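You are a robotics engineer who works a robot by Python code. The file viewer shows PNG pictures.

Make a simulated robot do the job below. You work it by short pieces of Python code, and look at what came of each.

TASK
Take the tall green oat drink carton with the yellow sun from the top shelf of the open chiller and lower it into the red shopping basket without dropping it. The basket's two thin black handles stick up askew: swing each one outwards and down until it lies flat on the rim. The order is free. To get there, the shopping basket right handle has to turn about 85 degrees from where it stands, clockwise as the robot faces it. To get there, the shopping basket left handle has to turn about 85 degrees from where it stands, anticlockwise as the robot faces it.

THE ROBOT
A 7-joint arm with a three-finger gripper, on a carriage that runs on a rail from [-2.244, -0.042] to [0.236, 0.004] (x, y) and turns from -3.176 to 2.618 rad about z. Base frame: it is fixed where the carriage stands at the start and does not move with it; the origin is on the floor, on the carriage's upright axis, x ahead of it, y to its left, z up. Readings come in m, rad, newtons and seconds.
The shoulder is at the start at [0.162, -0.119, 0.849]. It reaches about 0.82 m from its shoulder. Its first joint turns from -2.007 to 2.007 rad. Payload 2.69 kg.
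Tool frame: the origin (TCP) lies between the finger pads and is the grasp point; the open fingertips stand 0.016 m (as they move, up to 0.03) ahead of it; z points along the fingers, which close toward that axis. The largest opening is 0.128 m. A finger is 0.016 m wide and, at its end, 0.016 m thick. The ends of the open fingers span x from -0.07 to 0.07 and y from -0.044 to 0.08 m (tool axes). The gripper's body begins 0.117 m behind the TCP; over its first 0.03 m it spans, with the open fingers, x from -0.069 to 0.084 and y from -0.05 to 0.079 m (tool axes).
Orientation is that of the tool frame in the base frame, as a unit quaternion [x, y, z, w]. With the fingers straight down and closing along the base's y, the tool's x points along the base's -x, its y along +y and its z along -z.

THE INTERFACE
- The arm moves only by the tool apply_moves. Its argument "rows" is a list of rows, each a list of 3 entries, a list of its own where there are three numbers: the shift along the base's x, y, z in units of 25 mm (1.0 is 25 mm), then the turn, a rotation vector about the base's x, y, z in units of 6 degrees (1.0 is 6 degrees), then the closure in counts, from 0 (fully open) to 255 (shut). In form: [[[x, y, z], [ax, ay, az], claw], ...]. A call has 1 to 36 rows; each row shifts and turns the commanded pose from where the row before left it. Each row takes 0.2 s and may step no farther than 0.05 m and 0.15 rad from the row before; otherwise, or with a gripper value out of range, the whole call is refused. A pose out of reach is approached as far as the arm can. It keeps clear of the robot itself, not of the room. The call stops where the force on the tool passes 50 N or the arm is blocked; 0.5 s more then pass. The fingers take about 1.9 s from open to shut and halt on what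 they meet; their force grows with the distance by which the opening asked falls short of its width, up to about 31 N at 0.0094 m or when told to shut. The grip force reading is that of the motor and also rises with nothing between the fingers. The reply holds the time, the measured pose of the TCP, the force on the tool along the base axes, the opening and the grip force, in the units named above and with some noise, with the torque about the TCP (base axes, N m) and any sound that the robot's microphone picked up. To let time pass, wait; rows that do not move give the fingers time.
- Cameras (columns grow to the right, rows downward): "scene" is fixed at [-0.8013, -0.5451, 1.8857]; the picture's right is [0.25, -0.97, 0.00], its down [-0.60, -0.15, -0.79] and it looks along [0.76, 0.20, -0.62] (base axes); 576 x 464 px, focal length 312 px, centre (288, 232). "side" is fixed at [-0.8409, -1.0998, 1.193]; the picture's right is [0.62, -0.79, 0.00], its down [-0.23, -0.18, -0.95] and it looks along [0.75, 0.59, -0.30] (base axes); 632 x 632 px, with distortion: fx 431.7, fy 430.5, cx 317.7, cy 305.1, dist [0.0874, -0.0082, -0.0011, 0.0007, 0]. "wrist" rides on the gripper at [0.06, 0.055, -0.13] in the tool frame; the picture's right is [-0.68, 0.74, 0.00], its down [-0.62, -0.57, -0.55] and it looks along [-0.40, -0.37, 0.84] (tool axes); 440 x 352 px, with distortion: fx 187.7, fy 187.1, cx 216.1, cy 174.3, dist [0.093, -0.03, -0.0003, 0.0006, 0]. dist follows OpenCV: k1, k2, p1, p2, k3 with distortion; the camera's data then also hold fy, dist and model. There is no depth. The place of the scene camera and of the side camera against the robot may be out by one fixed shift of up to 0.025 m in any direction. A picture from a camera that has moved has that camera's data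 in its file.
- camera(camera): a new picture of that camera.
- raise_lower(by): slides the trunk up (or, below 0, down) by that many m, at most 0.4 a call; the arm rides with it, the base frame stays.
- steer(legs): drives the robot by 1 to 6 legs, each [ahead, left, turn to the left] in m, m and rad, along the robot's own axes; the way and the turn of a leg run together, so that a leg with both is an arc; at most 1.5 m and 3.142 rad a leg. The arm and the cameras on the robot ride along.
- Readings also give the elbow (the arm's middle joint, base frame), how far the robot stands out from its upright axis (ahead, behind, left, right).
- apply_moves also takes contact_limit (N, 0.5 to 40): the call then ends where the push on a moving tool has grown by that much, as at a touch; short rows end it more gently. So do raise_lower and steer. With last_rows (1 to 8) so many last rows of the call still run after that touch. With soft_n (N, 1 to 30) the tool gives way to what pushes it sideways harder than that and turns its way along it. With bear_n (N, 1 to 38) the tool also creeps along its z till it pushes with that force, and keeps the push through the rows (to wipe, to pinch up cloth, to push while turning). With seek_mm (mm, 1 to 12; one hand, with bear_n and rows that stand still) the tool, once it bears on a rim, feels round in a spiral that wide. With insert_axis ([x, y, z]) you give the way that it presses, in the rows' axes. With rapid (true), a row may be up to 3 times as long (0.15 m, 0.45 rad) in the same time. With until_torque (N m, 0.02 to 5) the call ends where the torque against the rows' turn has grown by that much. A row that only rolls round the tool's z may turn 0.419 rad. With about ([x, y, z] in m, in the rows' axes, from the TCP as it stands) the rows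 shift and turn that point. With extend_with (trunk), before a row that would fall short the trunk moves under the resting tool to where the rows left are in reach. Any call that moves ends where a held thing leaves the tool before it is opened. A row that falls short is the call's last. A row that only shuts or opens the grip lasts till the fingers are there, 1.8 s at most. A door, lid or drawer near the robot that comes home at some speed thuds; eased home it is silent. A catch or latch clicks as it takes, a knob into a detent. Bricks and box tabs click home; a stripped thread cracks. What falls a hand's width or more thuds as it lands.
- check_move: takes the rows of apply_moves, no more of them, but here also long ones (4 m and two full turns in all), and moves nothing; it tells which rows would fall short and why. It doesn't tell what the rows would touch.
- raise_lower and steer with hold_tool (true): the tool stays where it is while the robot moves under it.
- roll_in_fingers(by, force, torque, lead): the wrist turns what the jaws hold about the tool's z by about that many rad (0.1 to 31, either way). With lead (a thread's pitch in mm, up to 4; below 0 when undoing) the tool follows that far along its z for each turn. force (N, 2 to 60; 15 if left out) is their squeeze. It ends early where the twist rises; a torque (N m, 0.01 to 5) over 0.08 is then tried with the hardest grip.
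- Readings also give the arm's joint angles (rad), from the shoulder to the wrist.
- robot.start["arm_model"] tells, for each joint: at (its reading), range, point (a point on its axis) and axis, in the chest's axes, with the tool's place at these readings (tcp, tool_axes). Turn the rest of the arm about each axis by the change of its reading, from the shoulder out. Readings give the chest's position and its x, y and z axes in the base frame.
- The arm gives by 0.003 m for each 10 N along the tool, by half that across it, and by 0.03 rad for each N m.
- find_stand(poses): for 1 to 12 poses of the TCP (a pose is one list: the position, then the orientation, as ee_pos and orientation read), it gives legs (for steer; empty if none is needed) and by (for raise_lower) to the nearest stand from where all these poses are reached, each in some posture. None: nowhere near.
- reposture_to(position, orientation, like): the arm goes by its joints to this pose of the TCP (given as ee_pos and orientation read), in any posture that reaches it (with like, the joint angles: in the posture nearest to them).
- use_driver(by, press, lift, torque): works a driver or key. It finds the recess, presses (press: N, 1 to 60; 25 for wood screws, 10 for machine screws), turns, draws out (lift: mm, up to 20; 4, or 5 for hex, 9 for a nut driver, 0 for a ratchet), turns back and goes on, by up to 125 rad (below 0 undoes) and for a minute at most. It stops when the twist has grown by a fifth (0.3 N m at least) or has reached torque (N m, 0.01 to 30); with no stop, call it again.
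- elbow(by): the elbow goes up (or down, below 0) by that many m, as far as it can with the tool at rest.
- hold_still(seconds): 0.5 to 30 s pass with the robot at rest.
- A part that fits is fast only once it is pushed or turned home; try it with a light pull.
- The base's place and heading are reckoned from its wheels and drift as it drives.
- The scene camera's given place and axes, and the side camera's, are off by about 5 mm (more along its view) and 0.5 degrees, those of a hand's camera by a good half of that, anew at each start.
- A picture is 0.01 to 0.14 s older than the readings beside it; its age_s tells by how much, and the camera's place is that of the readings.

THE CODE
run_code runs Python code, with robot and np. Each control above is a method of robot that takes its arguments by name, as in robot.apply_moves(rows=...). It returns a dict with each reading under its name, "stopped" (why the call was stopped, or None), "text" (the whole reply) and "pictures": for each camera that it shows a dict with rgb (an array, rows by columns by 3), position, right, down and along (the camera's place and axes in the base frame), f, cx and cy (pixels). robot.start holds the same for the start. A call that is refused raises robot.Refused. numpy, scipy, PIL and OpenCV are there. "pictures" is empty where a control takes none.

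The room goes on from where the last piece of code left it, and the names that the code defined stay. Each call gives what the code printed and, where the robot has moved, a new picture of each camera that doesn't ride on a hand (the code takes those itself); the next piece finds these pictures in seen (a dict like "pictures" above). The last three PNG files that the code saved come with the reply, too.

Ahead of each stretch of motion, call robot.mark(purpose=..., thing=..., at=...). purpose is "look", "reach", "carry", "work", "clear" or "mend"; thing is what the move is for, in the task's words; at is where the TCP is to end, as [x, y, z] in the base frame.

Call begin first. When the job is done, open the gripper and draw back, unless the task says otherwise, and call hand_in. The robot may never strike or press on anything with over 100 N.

Request:
begin()

```text
The code runs in /workdir/runs/start0.
t: 0.0
ee_pos: [0.3686, -0.3003, 1.0007]
orientation: [0.001, 1.0, 0.0, 0.0]
ft_force: [-0.4, -0.5, 0.7]
wrist_torque: [0.01, 0.01, 0.01]
width: 0.128
grip_force: 0.0
joint angles: [0.86, -0.14, 0.154, 0.969, -1.164, 2.717, -1.887]
elbow: [0.2185, -0.1705, 1.1484]
trunk travel left (down, up): [-0.486, 0.504]
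robot x, y, heading: [-0.0014, -0.0024, 0.001]
stands out: [0.448, 2.456, 0.234, 0.351]
chest position: [0.0004, 0.0005, 0.8693]
chest axes: [[1.0, 0.0, 0.0], [0.0, 1.0, 0.0], [0.0, 0.0, 1.0]]
at 0 s; pictures: scene, side
```

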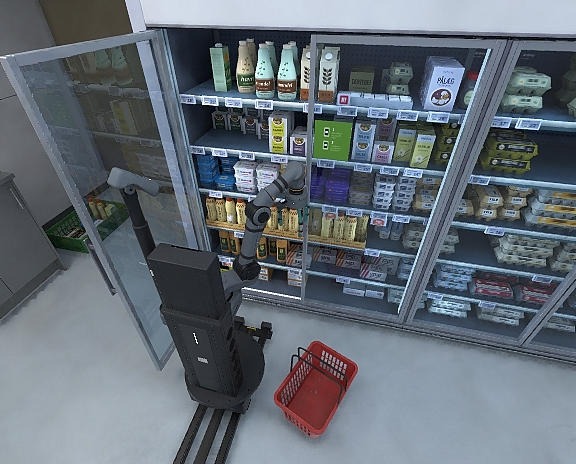

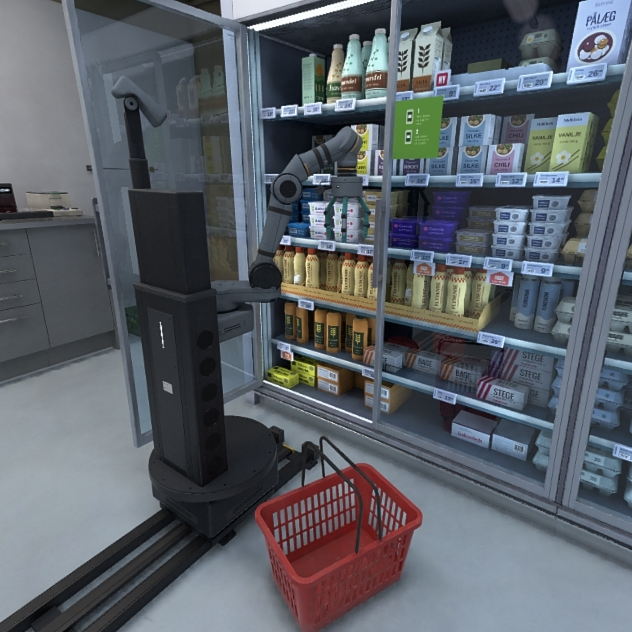

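```python
import cv2, json
from PIL import Image
S=robot.start
for k,v in S.items():
    if k!='pictures': print(k, v)
for k,p in S['pictures'].items():
    print(k,{a:(b if a!='rgb' else b.shape) for a,b in p.items()})
def crop(p,x0,y0,x1,y1,s,name):
    im=p['rgb'][y0:y1,x0:x1]
    im=cv2.resize(im,None,fx=s,fy=s,interpolation=cv2.INTER_CUBIC)
    Image.fromarray(im).save(name)
P=S['pictures']
crop(P['scene'],260,325,380,445,8,'a.png')
crop(P['side'],240,420,440,632,5,'b.png')
w=robot.camera(camera='wrist')
print(w.keys())
print(w['text'])
Image.fromarray(cv2.resize(w['pictures']['wrist']['rgb'],None,fx=2,fy=2,interpolation=cv2.INTER_CUBIC)).save('c.png')
```

```text
stopped None
text t: 0.0
ee_pos: [0.3686, -0.3003, 1.0007]
orientation: [0.001, 1.0, 0.0, 0.0]
ft_force: [-0.4, -0.5, 0.7]
wrist_torque: [0.01, 0.01, 0.01]
width: 0.128
grip_force: 0.0
joint angles: [0.86, -0.14, 0.154, 0.969, -1.164, 2.717, -1.887]
elbow: [0.2185, -0.1705, 1.1484]
trunk travel left (down, up): [-0.486, 0.504]
robot x, y, heading: [-0.0014, -0.0024, 0.001]
stands out: [0.448, 2.456, 0.234, 0.351]
chest position: [0.0004, 0.0005, 0.8693]
chest axes: [[1.0, 0.0, 0.0], [0.0, 1.0, 0.0], [0.0, 0.0, 1.0]]
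t 0.0
ee_pos [0.3686, -0.3003, 1.0007]
orientation [0.001, 1.0, 0.0, 0.0]
ft_force [-0.4, -0.5, 0.7]
wrist_torque [0.01, 0.01, 0.01]
width 0.128
grip_force 0.0
joint angles [0.86, -0.14, 0.154, 0.969, -1.164, 2.717, -1.887]
elbow [0.2185, -0.1705, 1.1484]
trunk travel left (down, up) [-0.486, 0.504]
robot x, y, heading [-0.0014, -0.0024, 0.001]
stands out [0.448, 2.456, 0.234, 0.351]
chest position [0.0004, 0.0005, 0.8693]
chest axes [[1.0, 0.0, 0.0], [0.0, 1.0, 0.0], [0.0, 0.0, 1.0]]
arm_model {'at': [0.86115, -0.13875, 0.15341, 0.96866, -1.16396, 2.71765, -1.88618], 'range': [[-1.95477, 1.95477], [-2.35619, 2.35619], [-0.31416, 2.70526], [0.03491, 2.56563], [-2.86234, 2.86234], [-2.86234, 2.86234], [-3.00197, 3.00197]], 'point': [[0.06, 0.0, -0.1], [0.1623, -0.1191, -0.02], [0.1623, -0.1191, 0.0], [0.2213, -0.1711, 0.2785], [0.2603, -0.2054, 0.3425], [0.3674, -0.2998, 0.4112], [0.3675, -0.2998, 0.3412]], 'axis': [[0.0, 0.0, -1.0], [0.0, 0.0, -1.0], [0.6611, 0.7503, 0.0], [0.6611, 0.7503, 0.0], [0.676, -0.5957, 0.4337], [0.8235, -0.2689, -0.4996], [0.0007, 0.0, -1.0]], 'slides': [False, False, False, False, False, False, False], 'tcp': [0.3676, -0.2998, 0.1312], 'tool_axes': [[-1.0, 0.0003, -0.0007], [0.0003, 1.0, 0.0], [0.0007, 0.0, -1.0]]}
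scene {'position': array([-0.8013, -0.5451,  1.8857]), 'right': array([ 0.2479, -0.9688,  0.    ]), 'down': array([-0.5965, -0.1527, -0.7879]), 'along': array([ 0.7633,  0.1953, -0.6157]), 'f': 311.9, 'cx': 288.0, 'cy': 232.0, 'age_s': 0.107, 'rgb': (464, 576, 3)}
wrist {'position': array([ 0.3092, -0.2451,  1.1296]), 'right': array([0.6765, 0.7364, 0.0019]), 'down': array([ 0.6152, -0.5666,  0.5482]), 'along': array([ 0.4048, -0.3698, -0.8363]), 'f': 187.7, 'cx': 216.1, 'cy': 174.3, 'fy': 187.1, 'dist': array([ 0.093 , -0.03  , -0.0003,  0.0006,  0.    ]), 'model': 'radial', 'age_s': 0.045, 'rgb': (352, 440, 3)}
side {'position': array([-0.8409, -1.0998,  1.193 ]), 'right': array([ 0.6154, -0.7882,  0.    ]), 'down': array([-0.2346, -0.1832, -0.9547]), 'along': array([ 0.7525,  0.5875, -0.2977]), 'f': 431.7, 'cx': 317.7, 'cy': 305.1, 'fy': 430.5, 'dist': array([ 0.0874, -0.0082, -0.0011,  0.0007,  0.    ]), 'model': 'radial', 'age_s': 0.07, 'rgb': (632, 632, 3)}
dict_keys(['stopped', 'text', 'taken', 'pictures'])
taken
at 0 s; pictures: a.png, b.png, c.png
```

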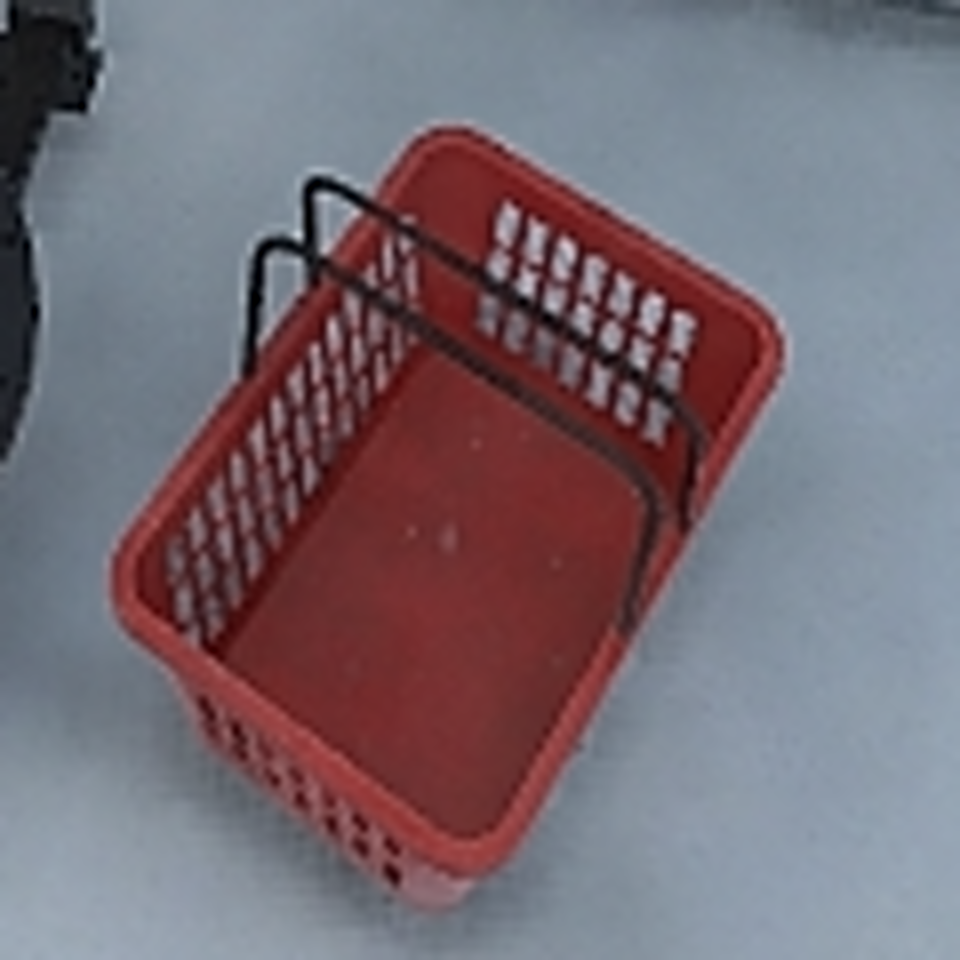

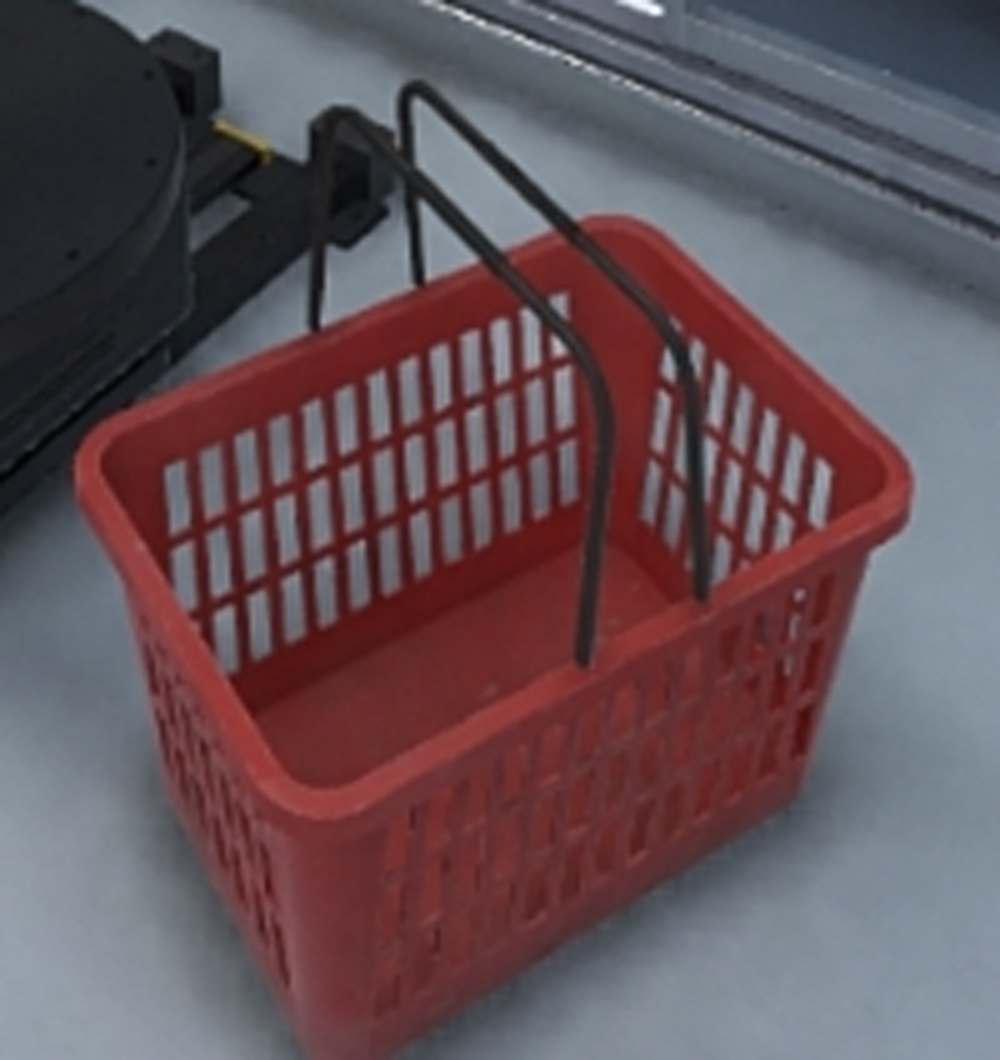

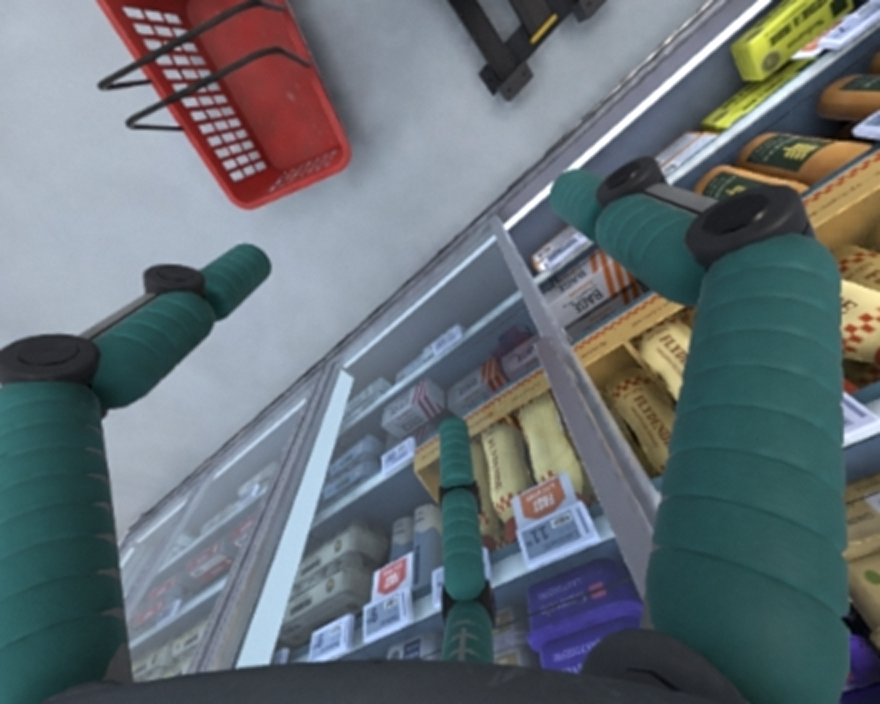

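```python
from scipy.spatial.transform import Rotation as Rot
from scipy.optimize import least_squares
def Kd(p):
    K=np.array([[p['f'],0,p['cx']],[0,p.get('fy',p['f']),p['cy']],[0,0,1.]])
    d=np.array(p.get('dist',np.zeros(5)),float)
    return K,d
def Rc(p): return np.array([p['right'],p['down'],p['along']],float).T
def ray(p,u,v):
    K,d=Kd(p)
    x=cv2.undistortPointsIter(np.array([[[u,v]]],float),K,d,None,None,(3,100,1e-9))[0,0]
    r=Rc(p)@np.array([x[0],x[1],1]); return np.array(p['position'],float), r/np.linalg.norm(r)
def proj(p,X):
    X=np.atleast_2d(np.array(X,float)); K,d=Kd(p)
    c=(X-np.array(p['position']))@Rc(p)
    return cv2.projectPoints(c,np.zeros(3),np.zeros(3),K,d)[0][:,0]
def tri(obs):
    A=np.zeros((3,3));b=np.zeros(3)
    for p,u,v in obs:
        o,r=ray(p,u,v);M=np.eye(3)-np.outer(r,r);A+=M;b+=M@o
    X=np.linalg.solve(A,b)
    return X,[np.round(proj(p,X)[0]-[u,v],1) for p,u,v in obs]
def onz(p,u,v,z):
    o,r=ray(p,u,v); return o+r*(z-o[2])/r[2]
def avgpic(cam,n=8):
    ps=[robot.camera(camera=cam)['pictures'][cam] for i in range(n)]
    p=dict(ps[-1]); p['rgb']=np.clip(np.mean([q['rgb'].astype(float) for q in ps],0)+.5,0,255).astype(np.uint8)
    for k in ['position','right','down','along']: p[k]=np.mean([q[k] for q in ps],0)
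    return p
P0={c:avgpic(c) for c in ['scene','side','wrist']}
crop(P0['scene'],160,20,320,140,7,'a.png')
crop(P0['side'],230,0,430,150,6,'b.png')
crop(P0['wrist'],30,0,200,120,6,'c.png')
```

```text
at 0 s; pictures: a.png, b.png, c.png
```

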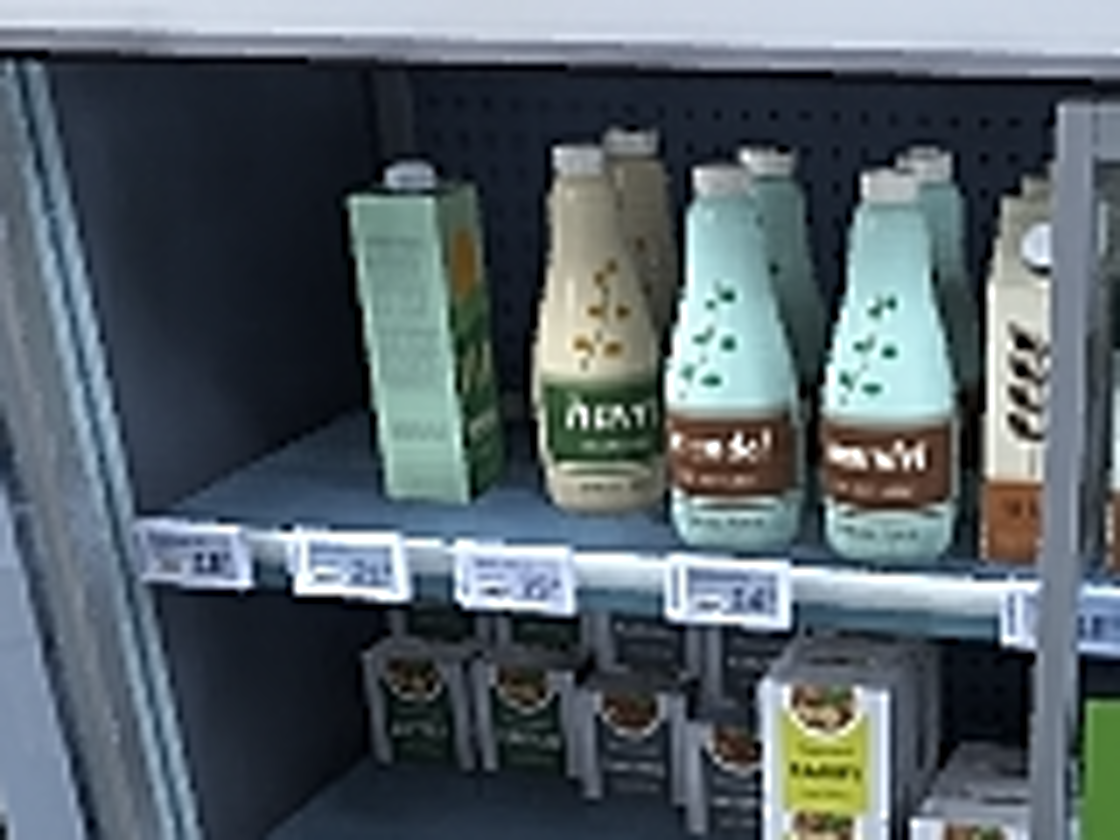

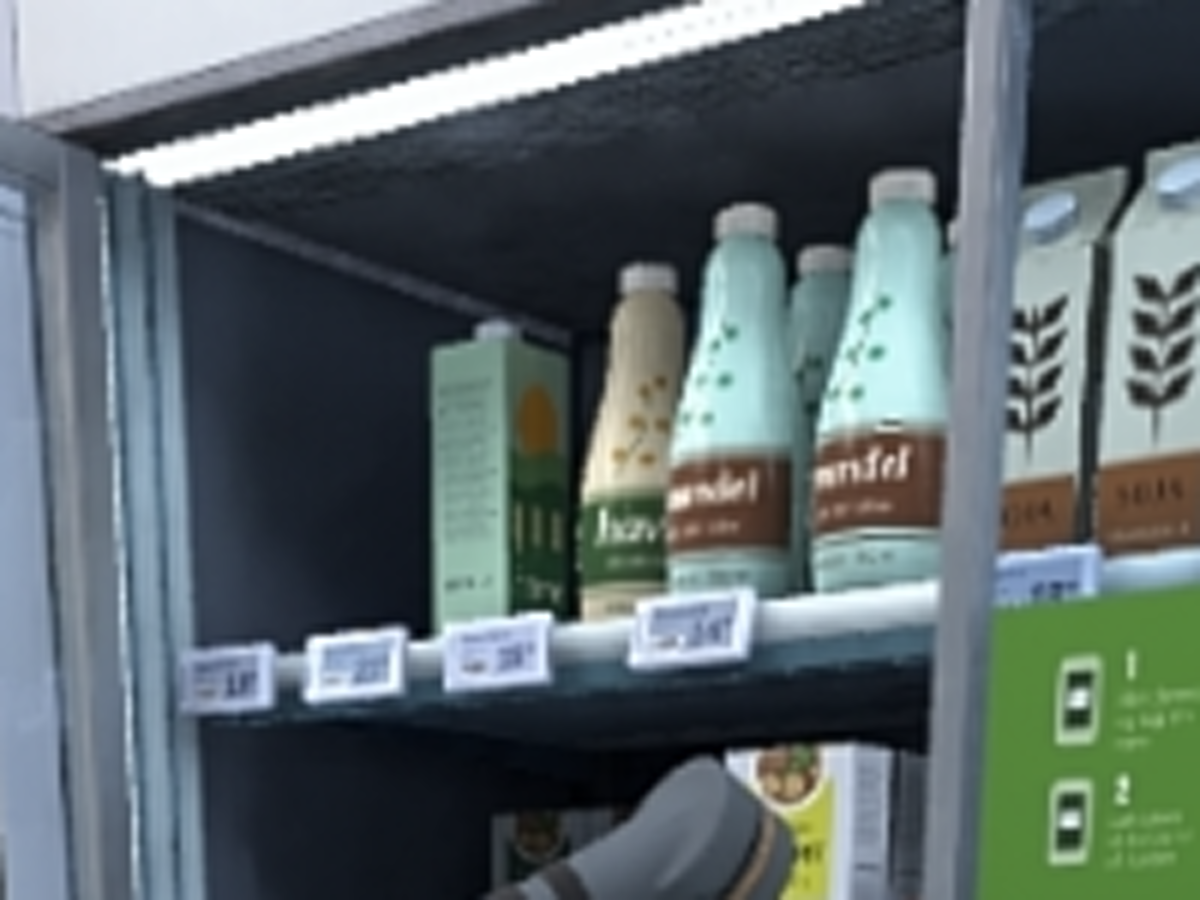

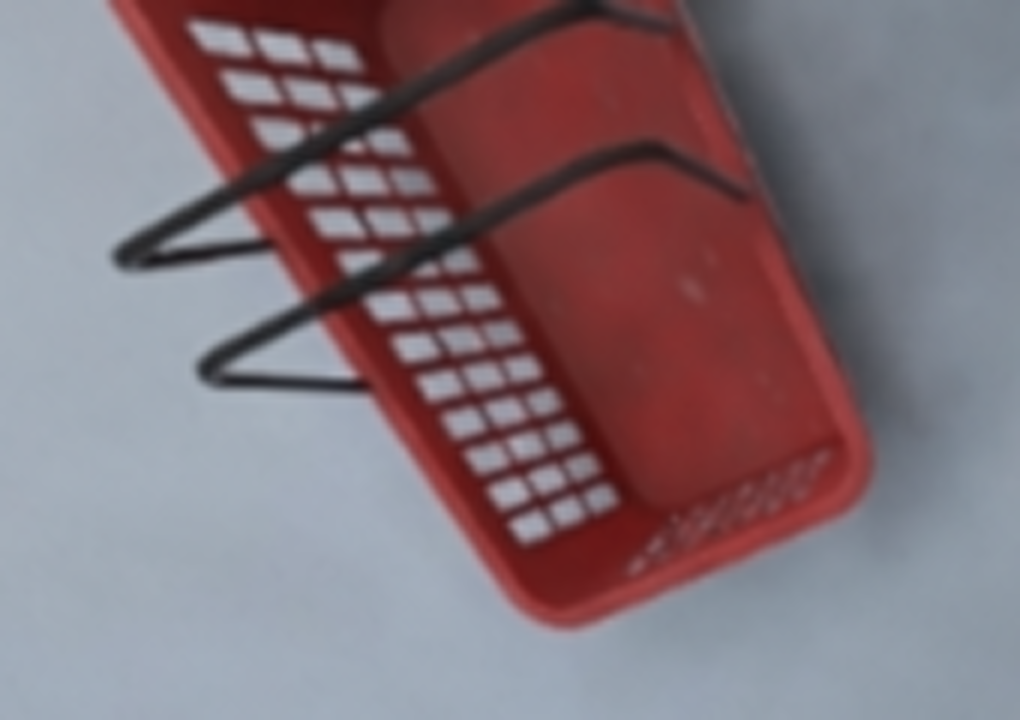

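```python
np.set_printoptions(precision=4,suppress=True,linewidth=150)
sc,sd,wr=P0['scene'],P0['side'],P0['wrist']
def C(p,x0,y0,s): return lambda X,Y:(p,x0+(X+.5)/s-.5,y0+(Y+.5)/s-.5)
a=C(sc,260,325,8);b=C(sd,240,420,5);c=C(wr,30,0,6)
for n,o in dict(B_l=[a(246,378),b(315,330),c(672,28)],B_r=[a(624,635),b(584,667)],A_l=[a(311,288),b(421,287),c(750,197)],A_r=[a(686,535),b(702,602)],
   Btop_l=[a(270,243),b(337,115),c(590,5)],Btop_r=[a(648,492),b(590,370),c(122,258)],Atop_l=[a(316,184),b(413,88),c(650,150)],Atop_r=[a(693,425),b(680,345),c(207,372)],
   c1=[a(440,128),b(620,213),c(868,478)],c2=[a(785,335),b(912,475),c(555,625)],c3=[a(478,860),b(310,815)],c4=[a(112,585),b(78,455)]).items():
    print(n,tri(o[:2]),tri(o) if len(o)>2 else '')
a=C(sc,160,20,7);b=C(sd,230,0,6)
for n,o in dict(cap=[a(410,167),b(497,323)],tl=[a(349,198),b(432,350)],tr=[a(436,199),b(505,338)],trb=[a(474,184),b(570,356)],
  bot1cap=[a(578,150),b(648,267)],bot2cap=[a(720,170),b(746,207)],bot3=[a(889,175),b(902,172)],
  tag1=[a(190,555),b(228,680)],tag2=[a(350,567),b(355,665)],tag3=[a(515,577),b(497,652)],tag4=[a(728,593),b(692,630)],
  doortl=[a(1058,102),b(975,-60)]).items():
    print(n,tri(o))
```

```text
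B_l (array([ 0.0566, -0.3382,  0.2139]), [array([-0.1,  0.2]), array([ 0.3, -0.1])]) (array([ 0.0478, -0.3477,  0.2279]), [array([1.2, 0.8]), array([ 0.8, -1. ]), array([ 1. , -2.4])])
B_r (array([-0.0488, -0.6125,  0.2155]), [array([-0.1,  0.2]), array([ 0.4, -0.3])]) 
A_l (array([ 0.1329, -0.3666,  0.2122]), [array([-0.1,  0.2]), array([ 0.4, -0.2])]) (array([ 0.1229, -0.3761,  0.227 ]), [array([1.2, 0.8]), array([ 0.8, -1.2]), array([ 1. , -2.2])])
A_r (array([ 0.0208, -0.6436,  0.2216]), [array([-0.2,  0.2]), array([ 0.4, -0.2])]) 
Btop_l (array([ 0.0664, -0.3506,  0.3733]), [array([-0.2,  0.3]), array([ 0.5, -0.2])]) (array([ 0.0619, -0.3553,  0.3795]), [array([0.5, 0.6]), array([ 0.7, -0.7]), array([ 0.6, -1.4])])
Btop_r (array([-0.0452, -0.609 ,  0.3957]), [array([-0.1,  0.1]), array([ 0.3, -0.1])]) (array([-0.0408, -0.6115,  0.3931]), [array([ 0.5, -0.4]), array([2. , 0.2]), array([-0.5, -3. ])])
Atop_l (array([ 0.1164, -0.371 ,  0.3737]), [array([-0. ,  0.1]), array([ 0.1, -0. ])]) (array([ 0.1106, -0.3771,  0.3815]), [array([0.9, 0.4]), array([ 0.6, -0.7]), array([ 0.8, -2. ])])
Atop_r (array([ 0.0067, -0.6313,  0.3881]), [array([-0. ,  0.1]), array([ 0.1, -0. ])]) (array([ 0.0083, -0.6337,  0.3885]), [array([ 0.5, -0.2]), array([ 1.2, -0.1]), array([-0.1, -2. ])])
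c1 (array([ 0.2799, -0.4315,  0.2132]), [array([-0.3,  0.3]), array([ 0.7, -0.4])]) (array([ 0.2689, -0.4399,  0.2277]), [array([0.9, 0.8]), array([ 1.2, -1.4]), array([ 0.9, -1.8])])
c2 (array([ 0.1741, -0.6953,  0.2238]), [array([-0.2,  0.2]), array([ 0.5, -0.3])]) (array([ 0.1765, -0.6966,  0.2228]), [array([ 0., -0.]), array([ 1.3, -0.2]), array([-0. , -0.9])])
c3 (array([-0.1934, -0.5444,  0.202 ]), [array([-0.1,  0.2]), array([ 0.5, -0.3])]) 
c4 (array([-0.0979, -0.2846,  0.2024]), [array([-0.5,  0.8]), array([ 1.4, -0.9])]) 
cap (array([0.8467, 0.2398, 1.6663]), [array([-1.1,  1. ]), array([ 1.4, -1.2])])
tl (array([0.817 , 0.2757, 1.6496]), [array([-1.2,  1. ]), array([ 1.4, -1.2])])
tr (array([0.8225, 0.2123, 1.65  ]), [array([-1.3,  1.1]), array([ 1.6, -1.3])])
trb (array([0.8993, 0.2147, 1.6508]), [array([-0.9,  0.8]), array([ 1.2, -1. ])])
bot1cap (array([0.8502, 0.1115, 1.681 ]), [array([-0.8,  0.7]), array([ 1. , -0.9])])
bot2cap (array([ 0.7793, -0.0153,  1.6815]), [array([-0.8,  0.7]), array([ 1. , -0.9])])
bot3 (array([ 0.7803, -0.1293,  1.6816]), [array([-0.9,  0.8]), array([ 1.2, -1.2])])
tag1 (array([0.7044, 0.3846, 1.4329]), [array([-0.9,  0.7]), array([ 1.1, -0.7])])
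tag2 (array([0.7002, 0.2544, 1.4341]), [array([-1. ,  0.8]), array([ 1.2, -0.9])])
tag3 (array([0.706, 0.129, 1.434]), [array([-1. ,  0.8]), array([ 1.3, -1. ])])
tag4 (array([ 0.7081, -0.0308,  1.4344]), [array([-0.9,  0.7]), array([ 1.1, -0.9])])
doortl (array([ 0.6297, -0.2629,  1.7356]), [array([-2.3,  2. ]), array([ 2.9, -3.2])])
at 0 s; pictures: none, as the robot has not moved
```

```python
crop(sd,230,110,400,320,5,'a.png')
crop(sc,215,145,335,305,7,'b.png')
Image.fromarray(cv2.resize(sd['rgb'],None,fx=2,fy=2,interpolation=cv2.INTER_CUBIC)).save('c.png')
print(proj(sd,S['ee_pos']),proj(sc,S['ee_pos']))
print(proj(sd,S['elbow']),proj(sc,S['elbow']))
```

```text
[[352.1277 230.9366]] [[299.0964 224.0361]]
[[291.9059 184.7683]] [[261.6954 211.79  ]]
at 0 s; pictures: a.png, b.png, c.png
```

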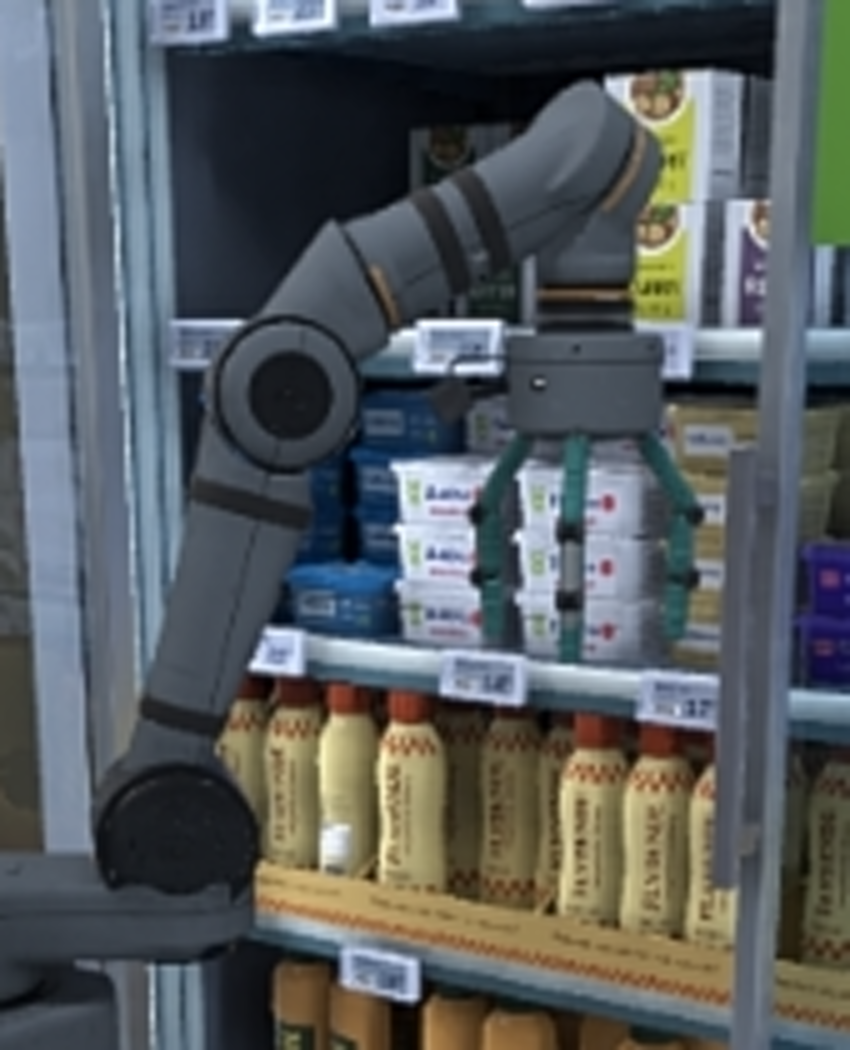

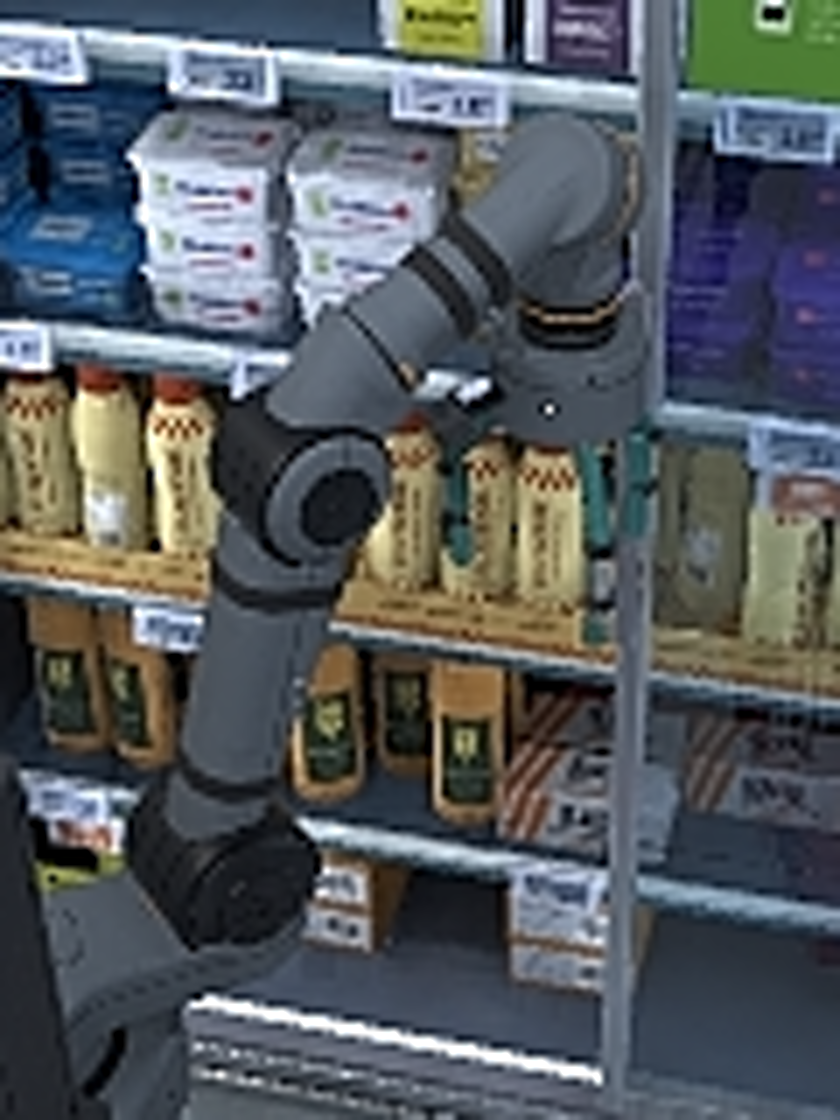

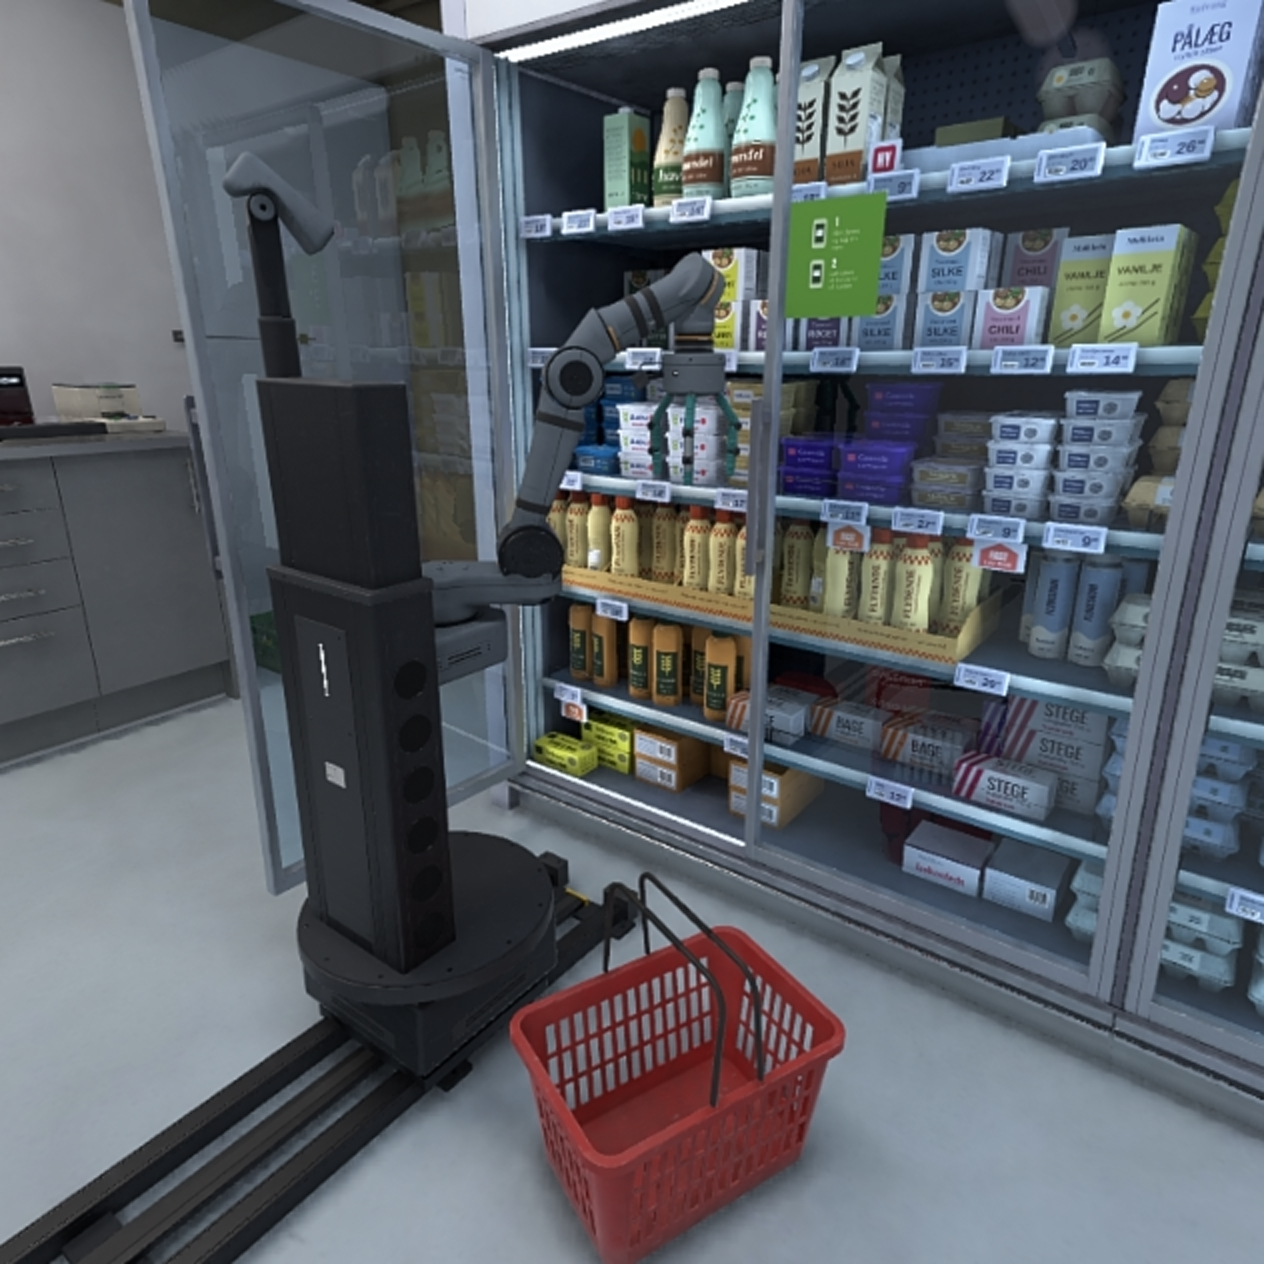

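```python
a=C(sc,215,145,7);b=C(sd,230,110,5)
e=np.array(S['ee_pos'])
for o,f in [([a(461,563),b(494,641)],[0,.072,-.016]),([a(594,641),b(570,661)],[-.0624,-.036,-.016]),([a(632,538),b(672,641)],[.0624,-.036,-.016])]:
    X,r=tri(o);print(X,r,'true-meas',e+f-X)
AM=S['arm_model']
q0=np.array(AM['at']);JP=np.array(AM['point']);JA=np.array(AM['axis']);JA/=np.linalg.norm(JA,axis=1)[:,None];RG=np.array(AM['range'])
def fk(q,chest=(0,0,0.8693),yaw=0):
    R=Rot.from_euler('z',yaw).as_matrix();t=np.array(chest,float);pts=[]
    for i in range(7):
        pts.append(R@JP[i]+t)
        Ri=Rot.from_rotvec(JA[i]*(q[i]-q0[i])).as_matrix()
        t=t+R@(JP[i]-Ri@JP[i]);R=R@Ri
    return R@np.array(AM['tcp'])+t,R@np.array(AM['tool_axes']).T,np.array(pts)
print(fk(np.zeros(7)))
print(np.linalg.norm(JP[3]-JP[2]),np.linalg.norm(JP[5]-JP[3]))
# finger tips in wrist picture
for f in [[0,.072,-.016],[-.0624,-.036,-.016],[.0624,-.036,-.016]]:
    print(proj(wr,e+f)*2)
```

```text
[ 0.3734 -0.2032  0.9706] [array([-0.6,  0.5]), array([ 1. , -0.5])] true-meas [-0.0048 -0.0251  0.0141]
[ 0.3057 -0.3139  0.9756] [array([-0.6,  0.5]), array([ 1. , -0.5])] true-meas [ 0.0005 -0.0224  0.0091]
[ 0.428  -0.3139  0.974 ] [array([-0.6,  0.4]), array([ 0.9, -0.5])] true-meas [ 0.003  -0.0224  0.0107]
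(array([0.2172, 0.0001, 1.6695]), array([[ 1.    , -0.0001,  0.0001],
       [ 0.0001,  1.    , -0.0001],
       [-0.0001,  0.0001,  1.    ]]), array([[ 0.06  ,  0.    ,  0.7693],
       [ 0.217 ,  0.    ,  0.8493],
       [ 0.217 ,  0.    ,  0.8693],
       [ 0.2522, -0.    ,  1.1565],
       [ 0.217 ,  0.    ,  1.2311],
       [ 0.2171,  0.    ,  1.3895],
       [ 0.2171,  0.0001,  1.4595]]))
0.2893911712544113 0.23562298274998555
[[576.9242 204.012 ]]
[[259.1433 275.0286]]
[[459.8652 435.4897]]
at 0 s; pictures: none, as the robot has not moved
```

```python
def Cn(n,x0,y0,s): return lambda X,Y:(n,x0+(X+.5)/s-.5,y0+(Y+.5)/s-.5)
a=Cn('scene',260,325,8);b=Cn('side',240,420,5);c=Cn('wrist',30,0,6)
OBS=dict(B_l=[a(246,378),b(315,330),c(672,28)],B_r=[a(624,635),b(584,667)],A_l=[a(311,288),b(421,287),c(750,197)],A_r=[a(686,535),b(702,602)],
   Btop_l=[a(270,243),b(337,115),c(590,5)],Atop_l=[a(316,184),b(413,88),c(650,150)],
   c1=[a(440,128),b(620,213)],c2=[a(785,335),b(912,475)],c3=[a(478,860),b(310,815)],c4=[a(112,585),b(78,455)],spot=[a(450,539),b(489,690),c(691,287)])
a=Cn('scene',160,20,7);b=Cn('side',230,0,6)
OBS.update(dict(cap=[a(410,167),b(497,323)],tl=[a(349,198),b(432,350)],tr=[a(436,199),b(505,338)],trb=[a(474,184),b(570,356)],
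  bot1cap=[a(578,150),b(648,267)],bot2cap=[a(720,170),b(746,207)],bot3=[a(889,175),b(902,172)],
  tag1=[a(190,555),b(228,680)],tag2=[a(350,567),b(355,665)],tag3=[a(515,577),b(497,652)],tag4=[a(728,593),b(692,630)]))
a=Cn('scene',215,145,7);b=Cn('side',230,110,5)
OBS.update(f1=[a(461,563),b(494,641)],f2=[a(594,641),b(570,661)],f3=[a(632,538),b(672,641)])
KN=dict(f1=e+[0,.072,-.016],f2=e+[-.0624,-.036,-.016],f3=e+[.0624,-.036,-.016])
names=list(OBS)
def adj(p,dp,dr):
    q=dict(p);R=Rot.from_rotvec(dr).as_matrix()
    q['position']=np.array(p['position'])+dp
    for k in['right','down','along']:q[k]=R@np.array(p[k])
    return q
def cams(x): return dict(scene=adj(sc,x[0:3]+x[3:6],x[6:9]),side=adj(sd,x[0:3]+x[9:12],x[12:15]),wrist=adj(wr,x[15:18],x[18:21]))
def res(x):
    cs=cams(x);r=[x[:3]/.02,x[3:6]/.004,x[6:9]/.006,x[9:12]/.004,x[12:15]/.006,x[15:18]/.002,x[18:21]/.004]
    for i,n in enumerate(names):
        X=x[21+3*i:24+3*i]
        for cn,u,v in OBS[n]: r.append((proj(cs[cn],X)[0]-[u,v])/.5)
        if n in KN: r.append((X-KN[n])/.002)
    z=lambda n:x[21+3*names.index(n)+2]
    r.append([(z('spot')-.005)/.003,(z('B_l')-z('B_r'))/.004,(z('A_l')-z('A_r'))/.004,(z('tag1')-z('tag4'))/.002])
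    return np.concatenate(r)
x0=np.concatenate([np.zeros(21)]+[tri([(P0[cn],u,v) for cn,u,v in OBS[n][:2]])[0] for n in names])
sol=least_squares(res,x0);x=sol.x;print(sol.cost,x[:21].reshape(-1,3))
for i,n in enumerate(names):print(n,x[21+3*i:24+3*i])
XC=x[:21].copy();CS=cams(x)
def fix(p,n): 
    return adj(p,XC[0:3]+XC[3:6],XC[6:9]) if n=='scene' else adj(p,XC[0:3]+XC[9:12],XC[12:15])
Image.fromarray(cv2.resize(sc['rgb'],None,fx=2.5,fy=2.5,interpolation=cv2.INTER_CUBIC)).save('c.png')
```

```text
61.29145142738548 [[-0.0156 -0.0231  0.012 ]
 [ 0.0009 -0.0013  0.0014]
 [ 0.0005 -0.0028  0.0031]
 [-0.0015  0.0004 -0.0009]
 [-0.0007 -0.0042 -0.0068]
 [ 0.0023 -0.0042 -0.0009]
 [-0.0024  0.0009  0.0013]]
B_l [ 0.0504 -0.3625  0.2239]
B_r [-0.0531 -0.6363  0.2214]
A_l [ 0.126  -0.3916  0.2235]
A_r [ 0.02   -0.6666  0.2238]
Btop_l [ 0.0642 -0.3681  0.378 ]
Atop_l [ 0.1138 -0.3912  0.3802]
c1 [ 0.2824 -0.4528  0.2158]
c2 [ 0.1759 -0.7191  0.2252]
c3 [-0.1979 -0.5668  0.2063]
c4 [-0.1018 -0.3043  0.2061]
spot [ 0.0777 -0.4983  0.005 ]
cap [0.8541 0.2263 1.6854]
tl [0.8243 0.2628 1.6683]
tr [0.8298 0.1988 1.6687]
trb [0.9069 0.2003 1.6701]
bot1cap [0.8556 0.0952 1.7005]
bot2cap [ 0.7824 -0.0336  1.7006]
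bot3 [ 0.7831 -0.1486  1.7007]
tag1 [0.7092 0.3713 1.4494]
tag2 [0.7045 0.2398 1.4501]
tag3 [0.7098 0.113  1.4501]
tag4 [ 0.7109 -0.0491  1.4503]
f1 [ 0.3683 -0.2267  0.984 ]
f2 [ 0.3054 -0.3349  0.986 ]
f3 [ 0.43   -0.3349  0.9849]
at 0 s; pictures: c.png
```

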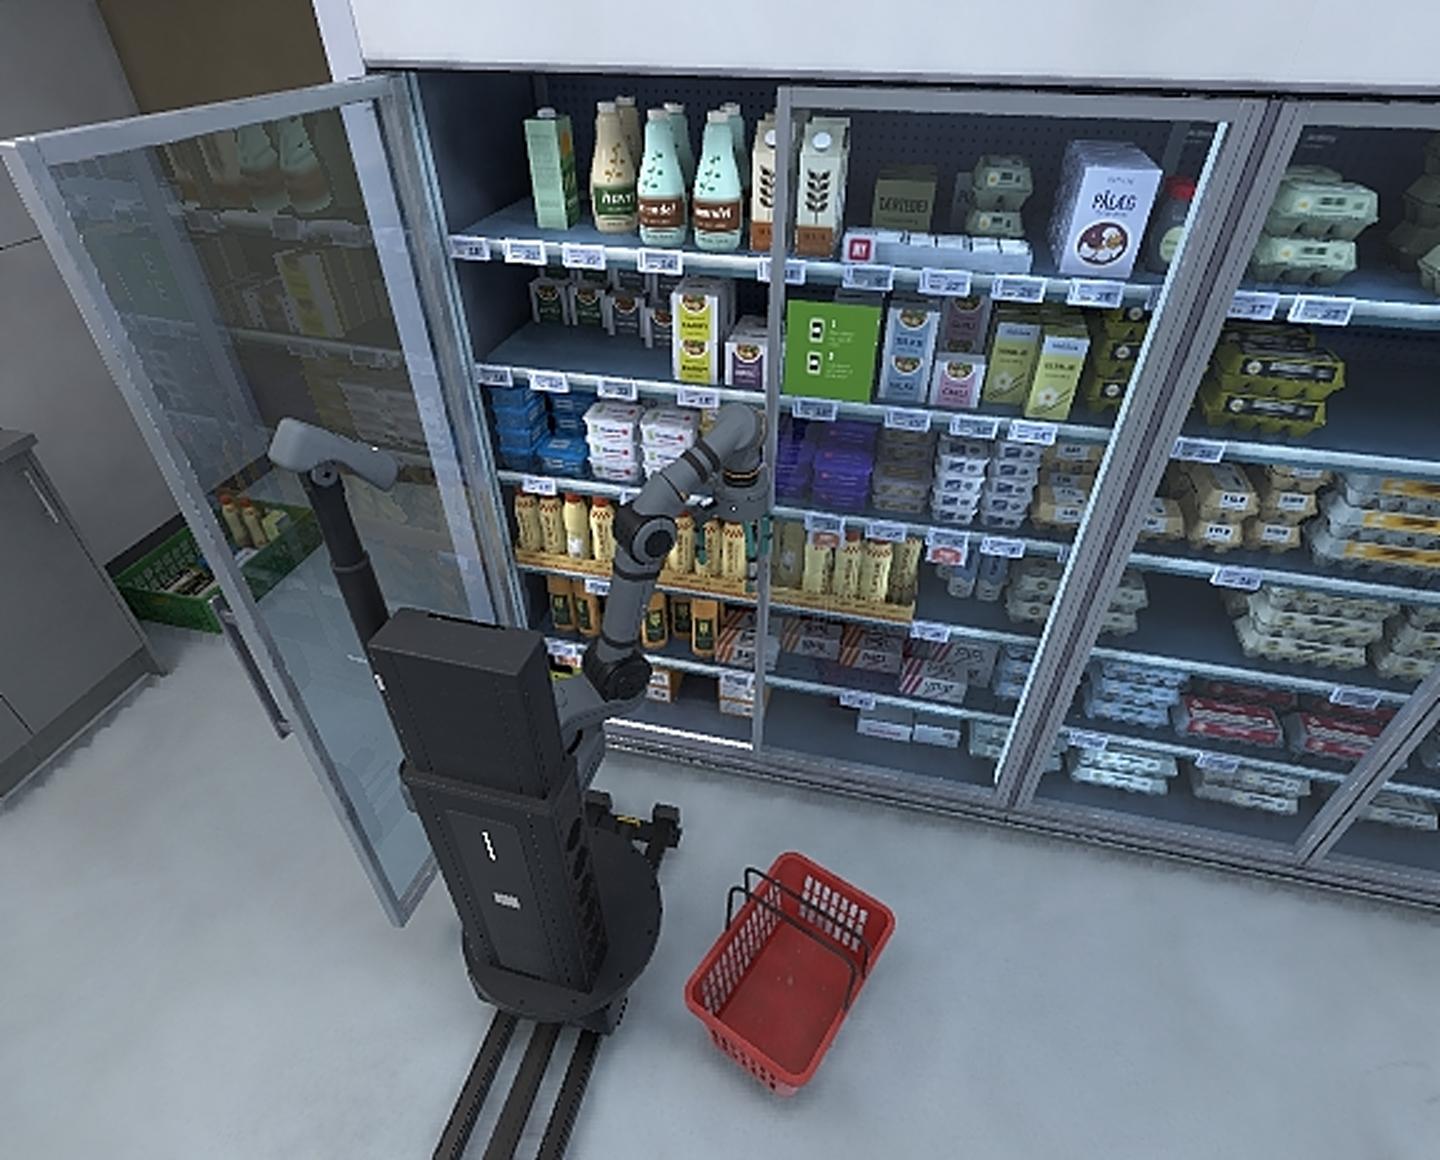

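```python
OBS['spot']=[OBS['spot'][0],OBS['spot'][2]]
sol=least_squares(res,x);x=sol.x;print(sol.cost,x[:21].reshape(-1,3))
PT={n:x[21+3*i:24+3*i].copy() for i,n in enumerate(names)}
for n in names:print(n,PT[n])
XC=x[:21].copy();CS=cams(x)
a=C(CS['scene'],0,0,2.5);b=C(CS['side'],0,0,2)
for n,o in dict(door_bot=[a(400,925),b(272,893)],door2_bot=[a(757,752),b(752,850)],hinge_top=[a(400,78),b(487,52)],head=[a(385,475),b(322,238)],coltop=[a(519,674),b(356,385)],coltop2=[a(543,632),b(404,384)],col3=[a(548,800),b(378,592)],col4=[a(577,762),b(430,578)]).items():
    print(n,tri(o))
a=C(CS['scene'],160,20,7)
def onx(p,u,v,x):
    o,r=ray(p,u,v); return o+r*(x-o[0])/r[0]
print(onx(*a(386,497),PT['tl'][0]),onx(*a(468,502),PT['tr'][0]))
print('lip',onx(*a(430,540),.71),'header',onx(*a(430,68),.65))
```

```text
14.599482905249374 [[-0.0043 -0.0182  0.0092]
 [-0.0002 -0.0004  0.0006]
 [ 0.001  -0.0003 -0.0015]
 [ 0.     -0.0003 -0.0002]
 [ 0.0054  0.0004 -0.0062]
 [ 0.0009 -0.0023  0.0001]
 [-0.0042 -0.0014  0.0025]]
B_l [ 0.0521 -0.3603  0.2304]
B_r [-0.0539 -0.6314  0.2295]
A_l [ 0.1269 -0.3892  0.2298]
A_r [ 0.0182 -0.6615  0.2317]
Btop_l [ 0.0658 -0.3664  0.3831]
Atop_l [ 0.1149 -0.3892  0.3852]
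c1 [ 0.2763 -0.451   0.2255]
c2 [ 0.1703 -0.7142  0.2345]
c3 [-0.1978 -0.5628  0.2166]
c4 [-0.1022 -0.303   0.2168]
spot [ 0.084  -0.5068  0.0051]
cap [0.855  0.2184 1.6798]
tl [0.8249 0.2544 1.6631]
tr [0.831  0.1914 1.6633]
trb [0.9076 0.1927 1.6643]
bot1cap [0.8581 0.0892 1.6944]
bot2cap [ 0.7867 -0.0379  1.6945]
bot3 [ 0.7885 -0.1518  1.6942]
tag1 [0.7081 0.3616 1.4464]
tag2 [0.7044 0.232  1.447 ]
tag3 [0.7107 0.107  1.4464]
tag4 [ 0.713  -0.0531  1.4463]
f1 [ 0.3689 -0.2277  0.9838]
f2 [ 0.3059 -0.3354  0.9857]
f3 [ 0.4301 -0.3354  0.9843]
door_bot (array([-0.0806,  0.3991,  0.1367]), [array([-0.5,  0.6]), array([ 1. , -0.5])])
door2_bot (array([ 0.6248, -0.3027,  0.1407]), [array([-0.3,  0.3]), array([ 0.6, -0.3])])
hinge_top (array([0.5992, 0.3668, 1.7503]), [array([-0.6,  0.5]), array([ 0.7, -0.5])])
head (array([-0.0042,  0.1208,  1.3456]), [array([ 0.4, -0.3]), array([-0.5,  0.2])])
coltop (array([-0.1408, -0.114 ,  1.1481]), [array([ 0.5, -0.5]), array([-0.9,  0.4])])
coltop2 (array([-0.0573, -0.1087,  1.1479]), [array([-0.1,  0.1]), array([ 0.2, -0.1])])
col3 (array([-0.1394, -0.1139,  0.8685]), [array([ 0.3, -0.3]), array([-0.6,  0.3])])
col4 (array([-0.0629, -0.1322,  0.8754]), [array([ 0.4, -0.4]), array([-0.7,  0.3])])
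[0.8249 0.2562 1.4651] [0.831  0.1916 1.4639]
lip [0.71   0.1686 1.4684] header [0.65   0.1003 1.7593]
at 0 s; pictures: none, as the robot has not moved
```

```python
from scipy.spatial.transform import Slerp
BC=np.mean([PT[k] for k in['A_l','A_r','B_l','B_r']],0)
v=(PT['A_l']+PT['B_l']-PT['A_r']-PT['B_r']);v[2]=0;v/=np.linalg.norm(v);u=np.array([v[1],-v[0],0]);Z=np.array([0,0,1.])
yaw=np.arctan2(u[1],u[0]);print(BC,u,np.degrees(yaw))
RD=Rot.from_quat([0,1,0,0])
Rz=lambda a:Rot.from_euler('z',a)
def rows_from(p0,R0,way):
    rows=[];p=np.array(p0,float);R=R0
    for q,Q,g in way:
        rows.append([list(map(float,(np.array(q)-p)/.025)),list(map(float,(Q*R.inv()).as_rotvec()/np.radians(6))),int(round(g))]);p=np.array(q,float);R=Q
    return rows
RB=Rz(yaw)*RD
R0=Rot.from_quat(S['orientation'])
off=Z*.3
way=[(BC+Z*.25+off,RB,250),(BC+Z*.17+off,RB,250),(BC-u*.16+Z*.14+off,RB,250),(BC-u*.21+Z*.03+off,RB,250),(BC+Z*.17+off,RB,250),(BC+u*.16+Z*.14+off,RB,250),(BC+u*.21+Z*.03+off,RB,250),(BC+Z*.1+off,RB,250),(BC-Z*.19+off,RB,250)]
print(robot.check_move(rows=rows_from(e,R0,way))['text'])
RH=Rot.from_euler('y',-np.pi/2)*RD
print(RH.as_matrix())
off=-Z*.5
way=[(np.array([.55,.21,1.58])+off,RH,0),(np.array([.865,.213,1.575])+off,RH,0),(np.array([.865,.213,1.6])+off,RH,0)]
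print(robot.check_move(rows=rows_from(e,R0,way))['text'])
```

```text
[ 0.0358 -0.5106  0.2303] [ 0.9301 -0.3673  0.    ] -21.548415236863733
every row is in reach
[[-0.  0.  1.]
 [ 0.  1.  0.]
 [-1.  0. -0.]]
every row is in reach
at 0 s; pictures: scene, side
```

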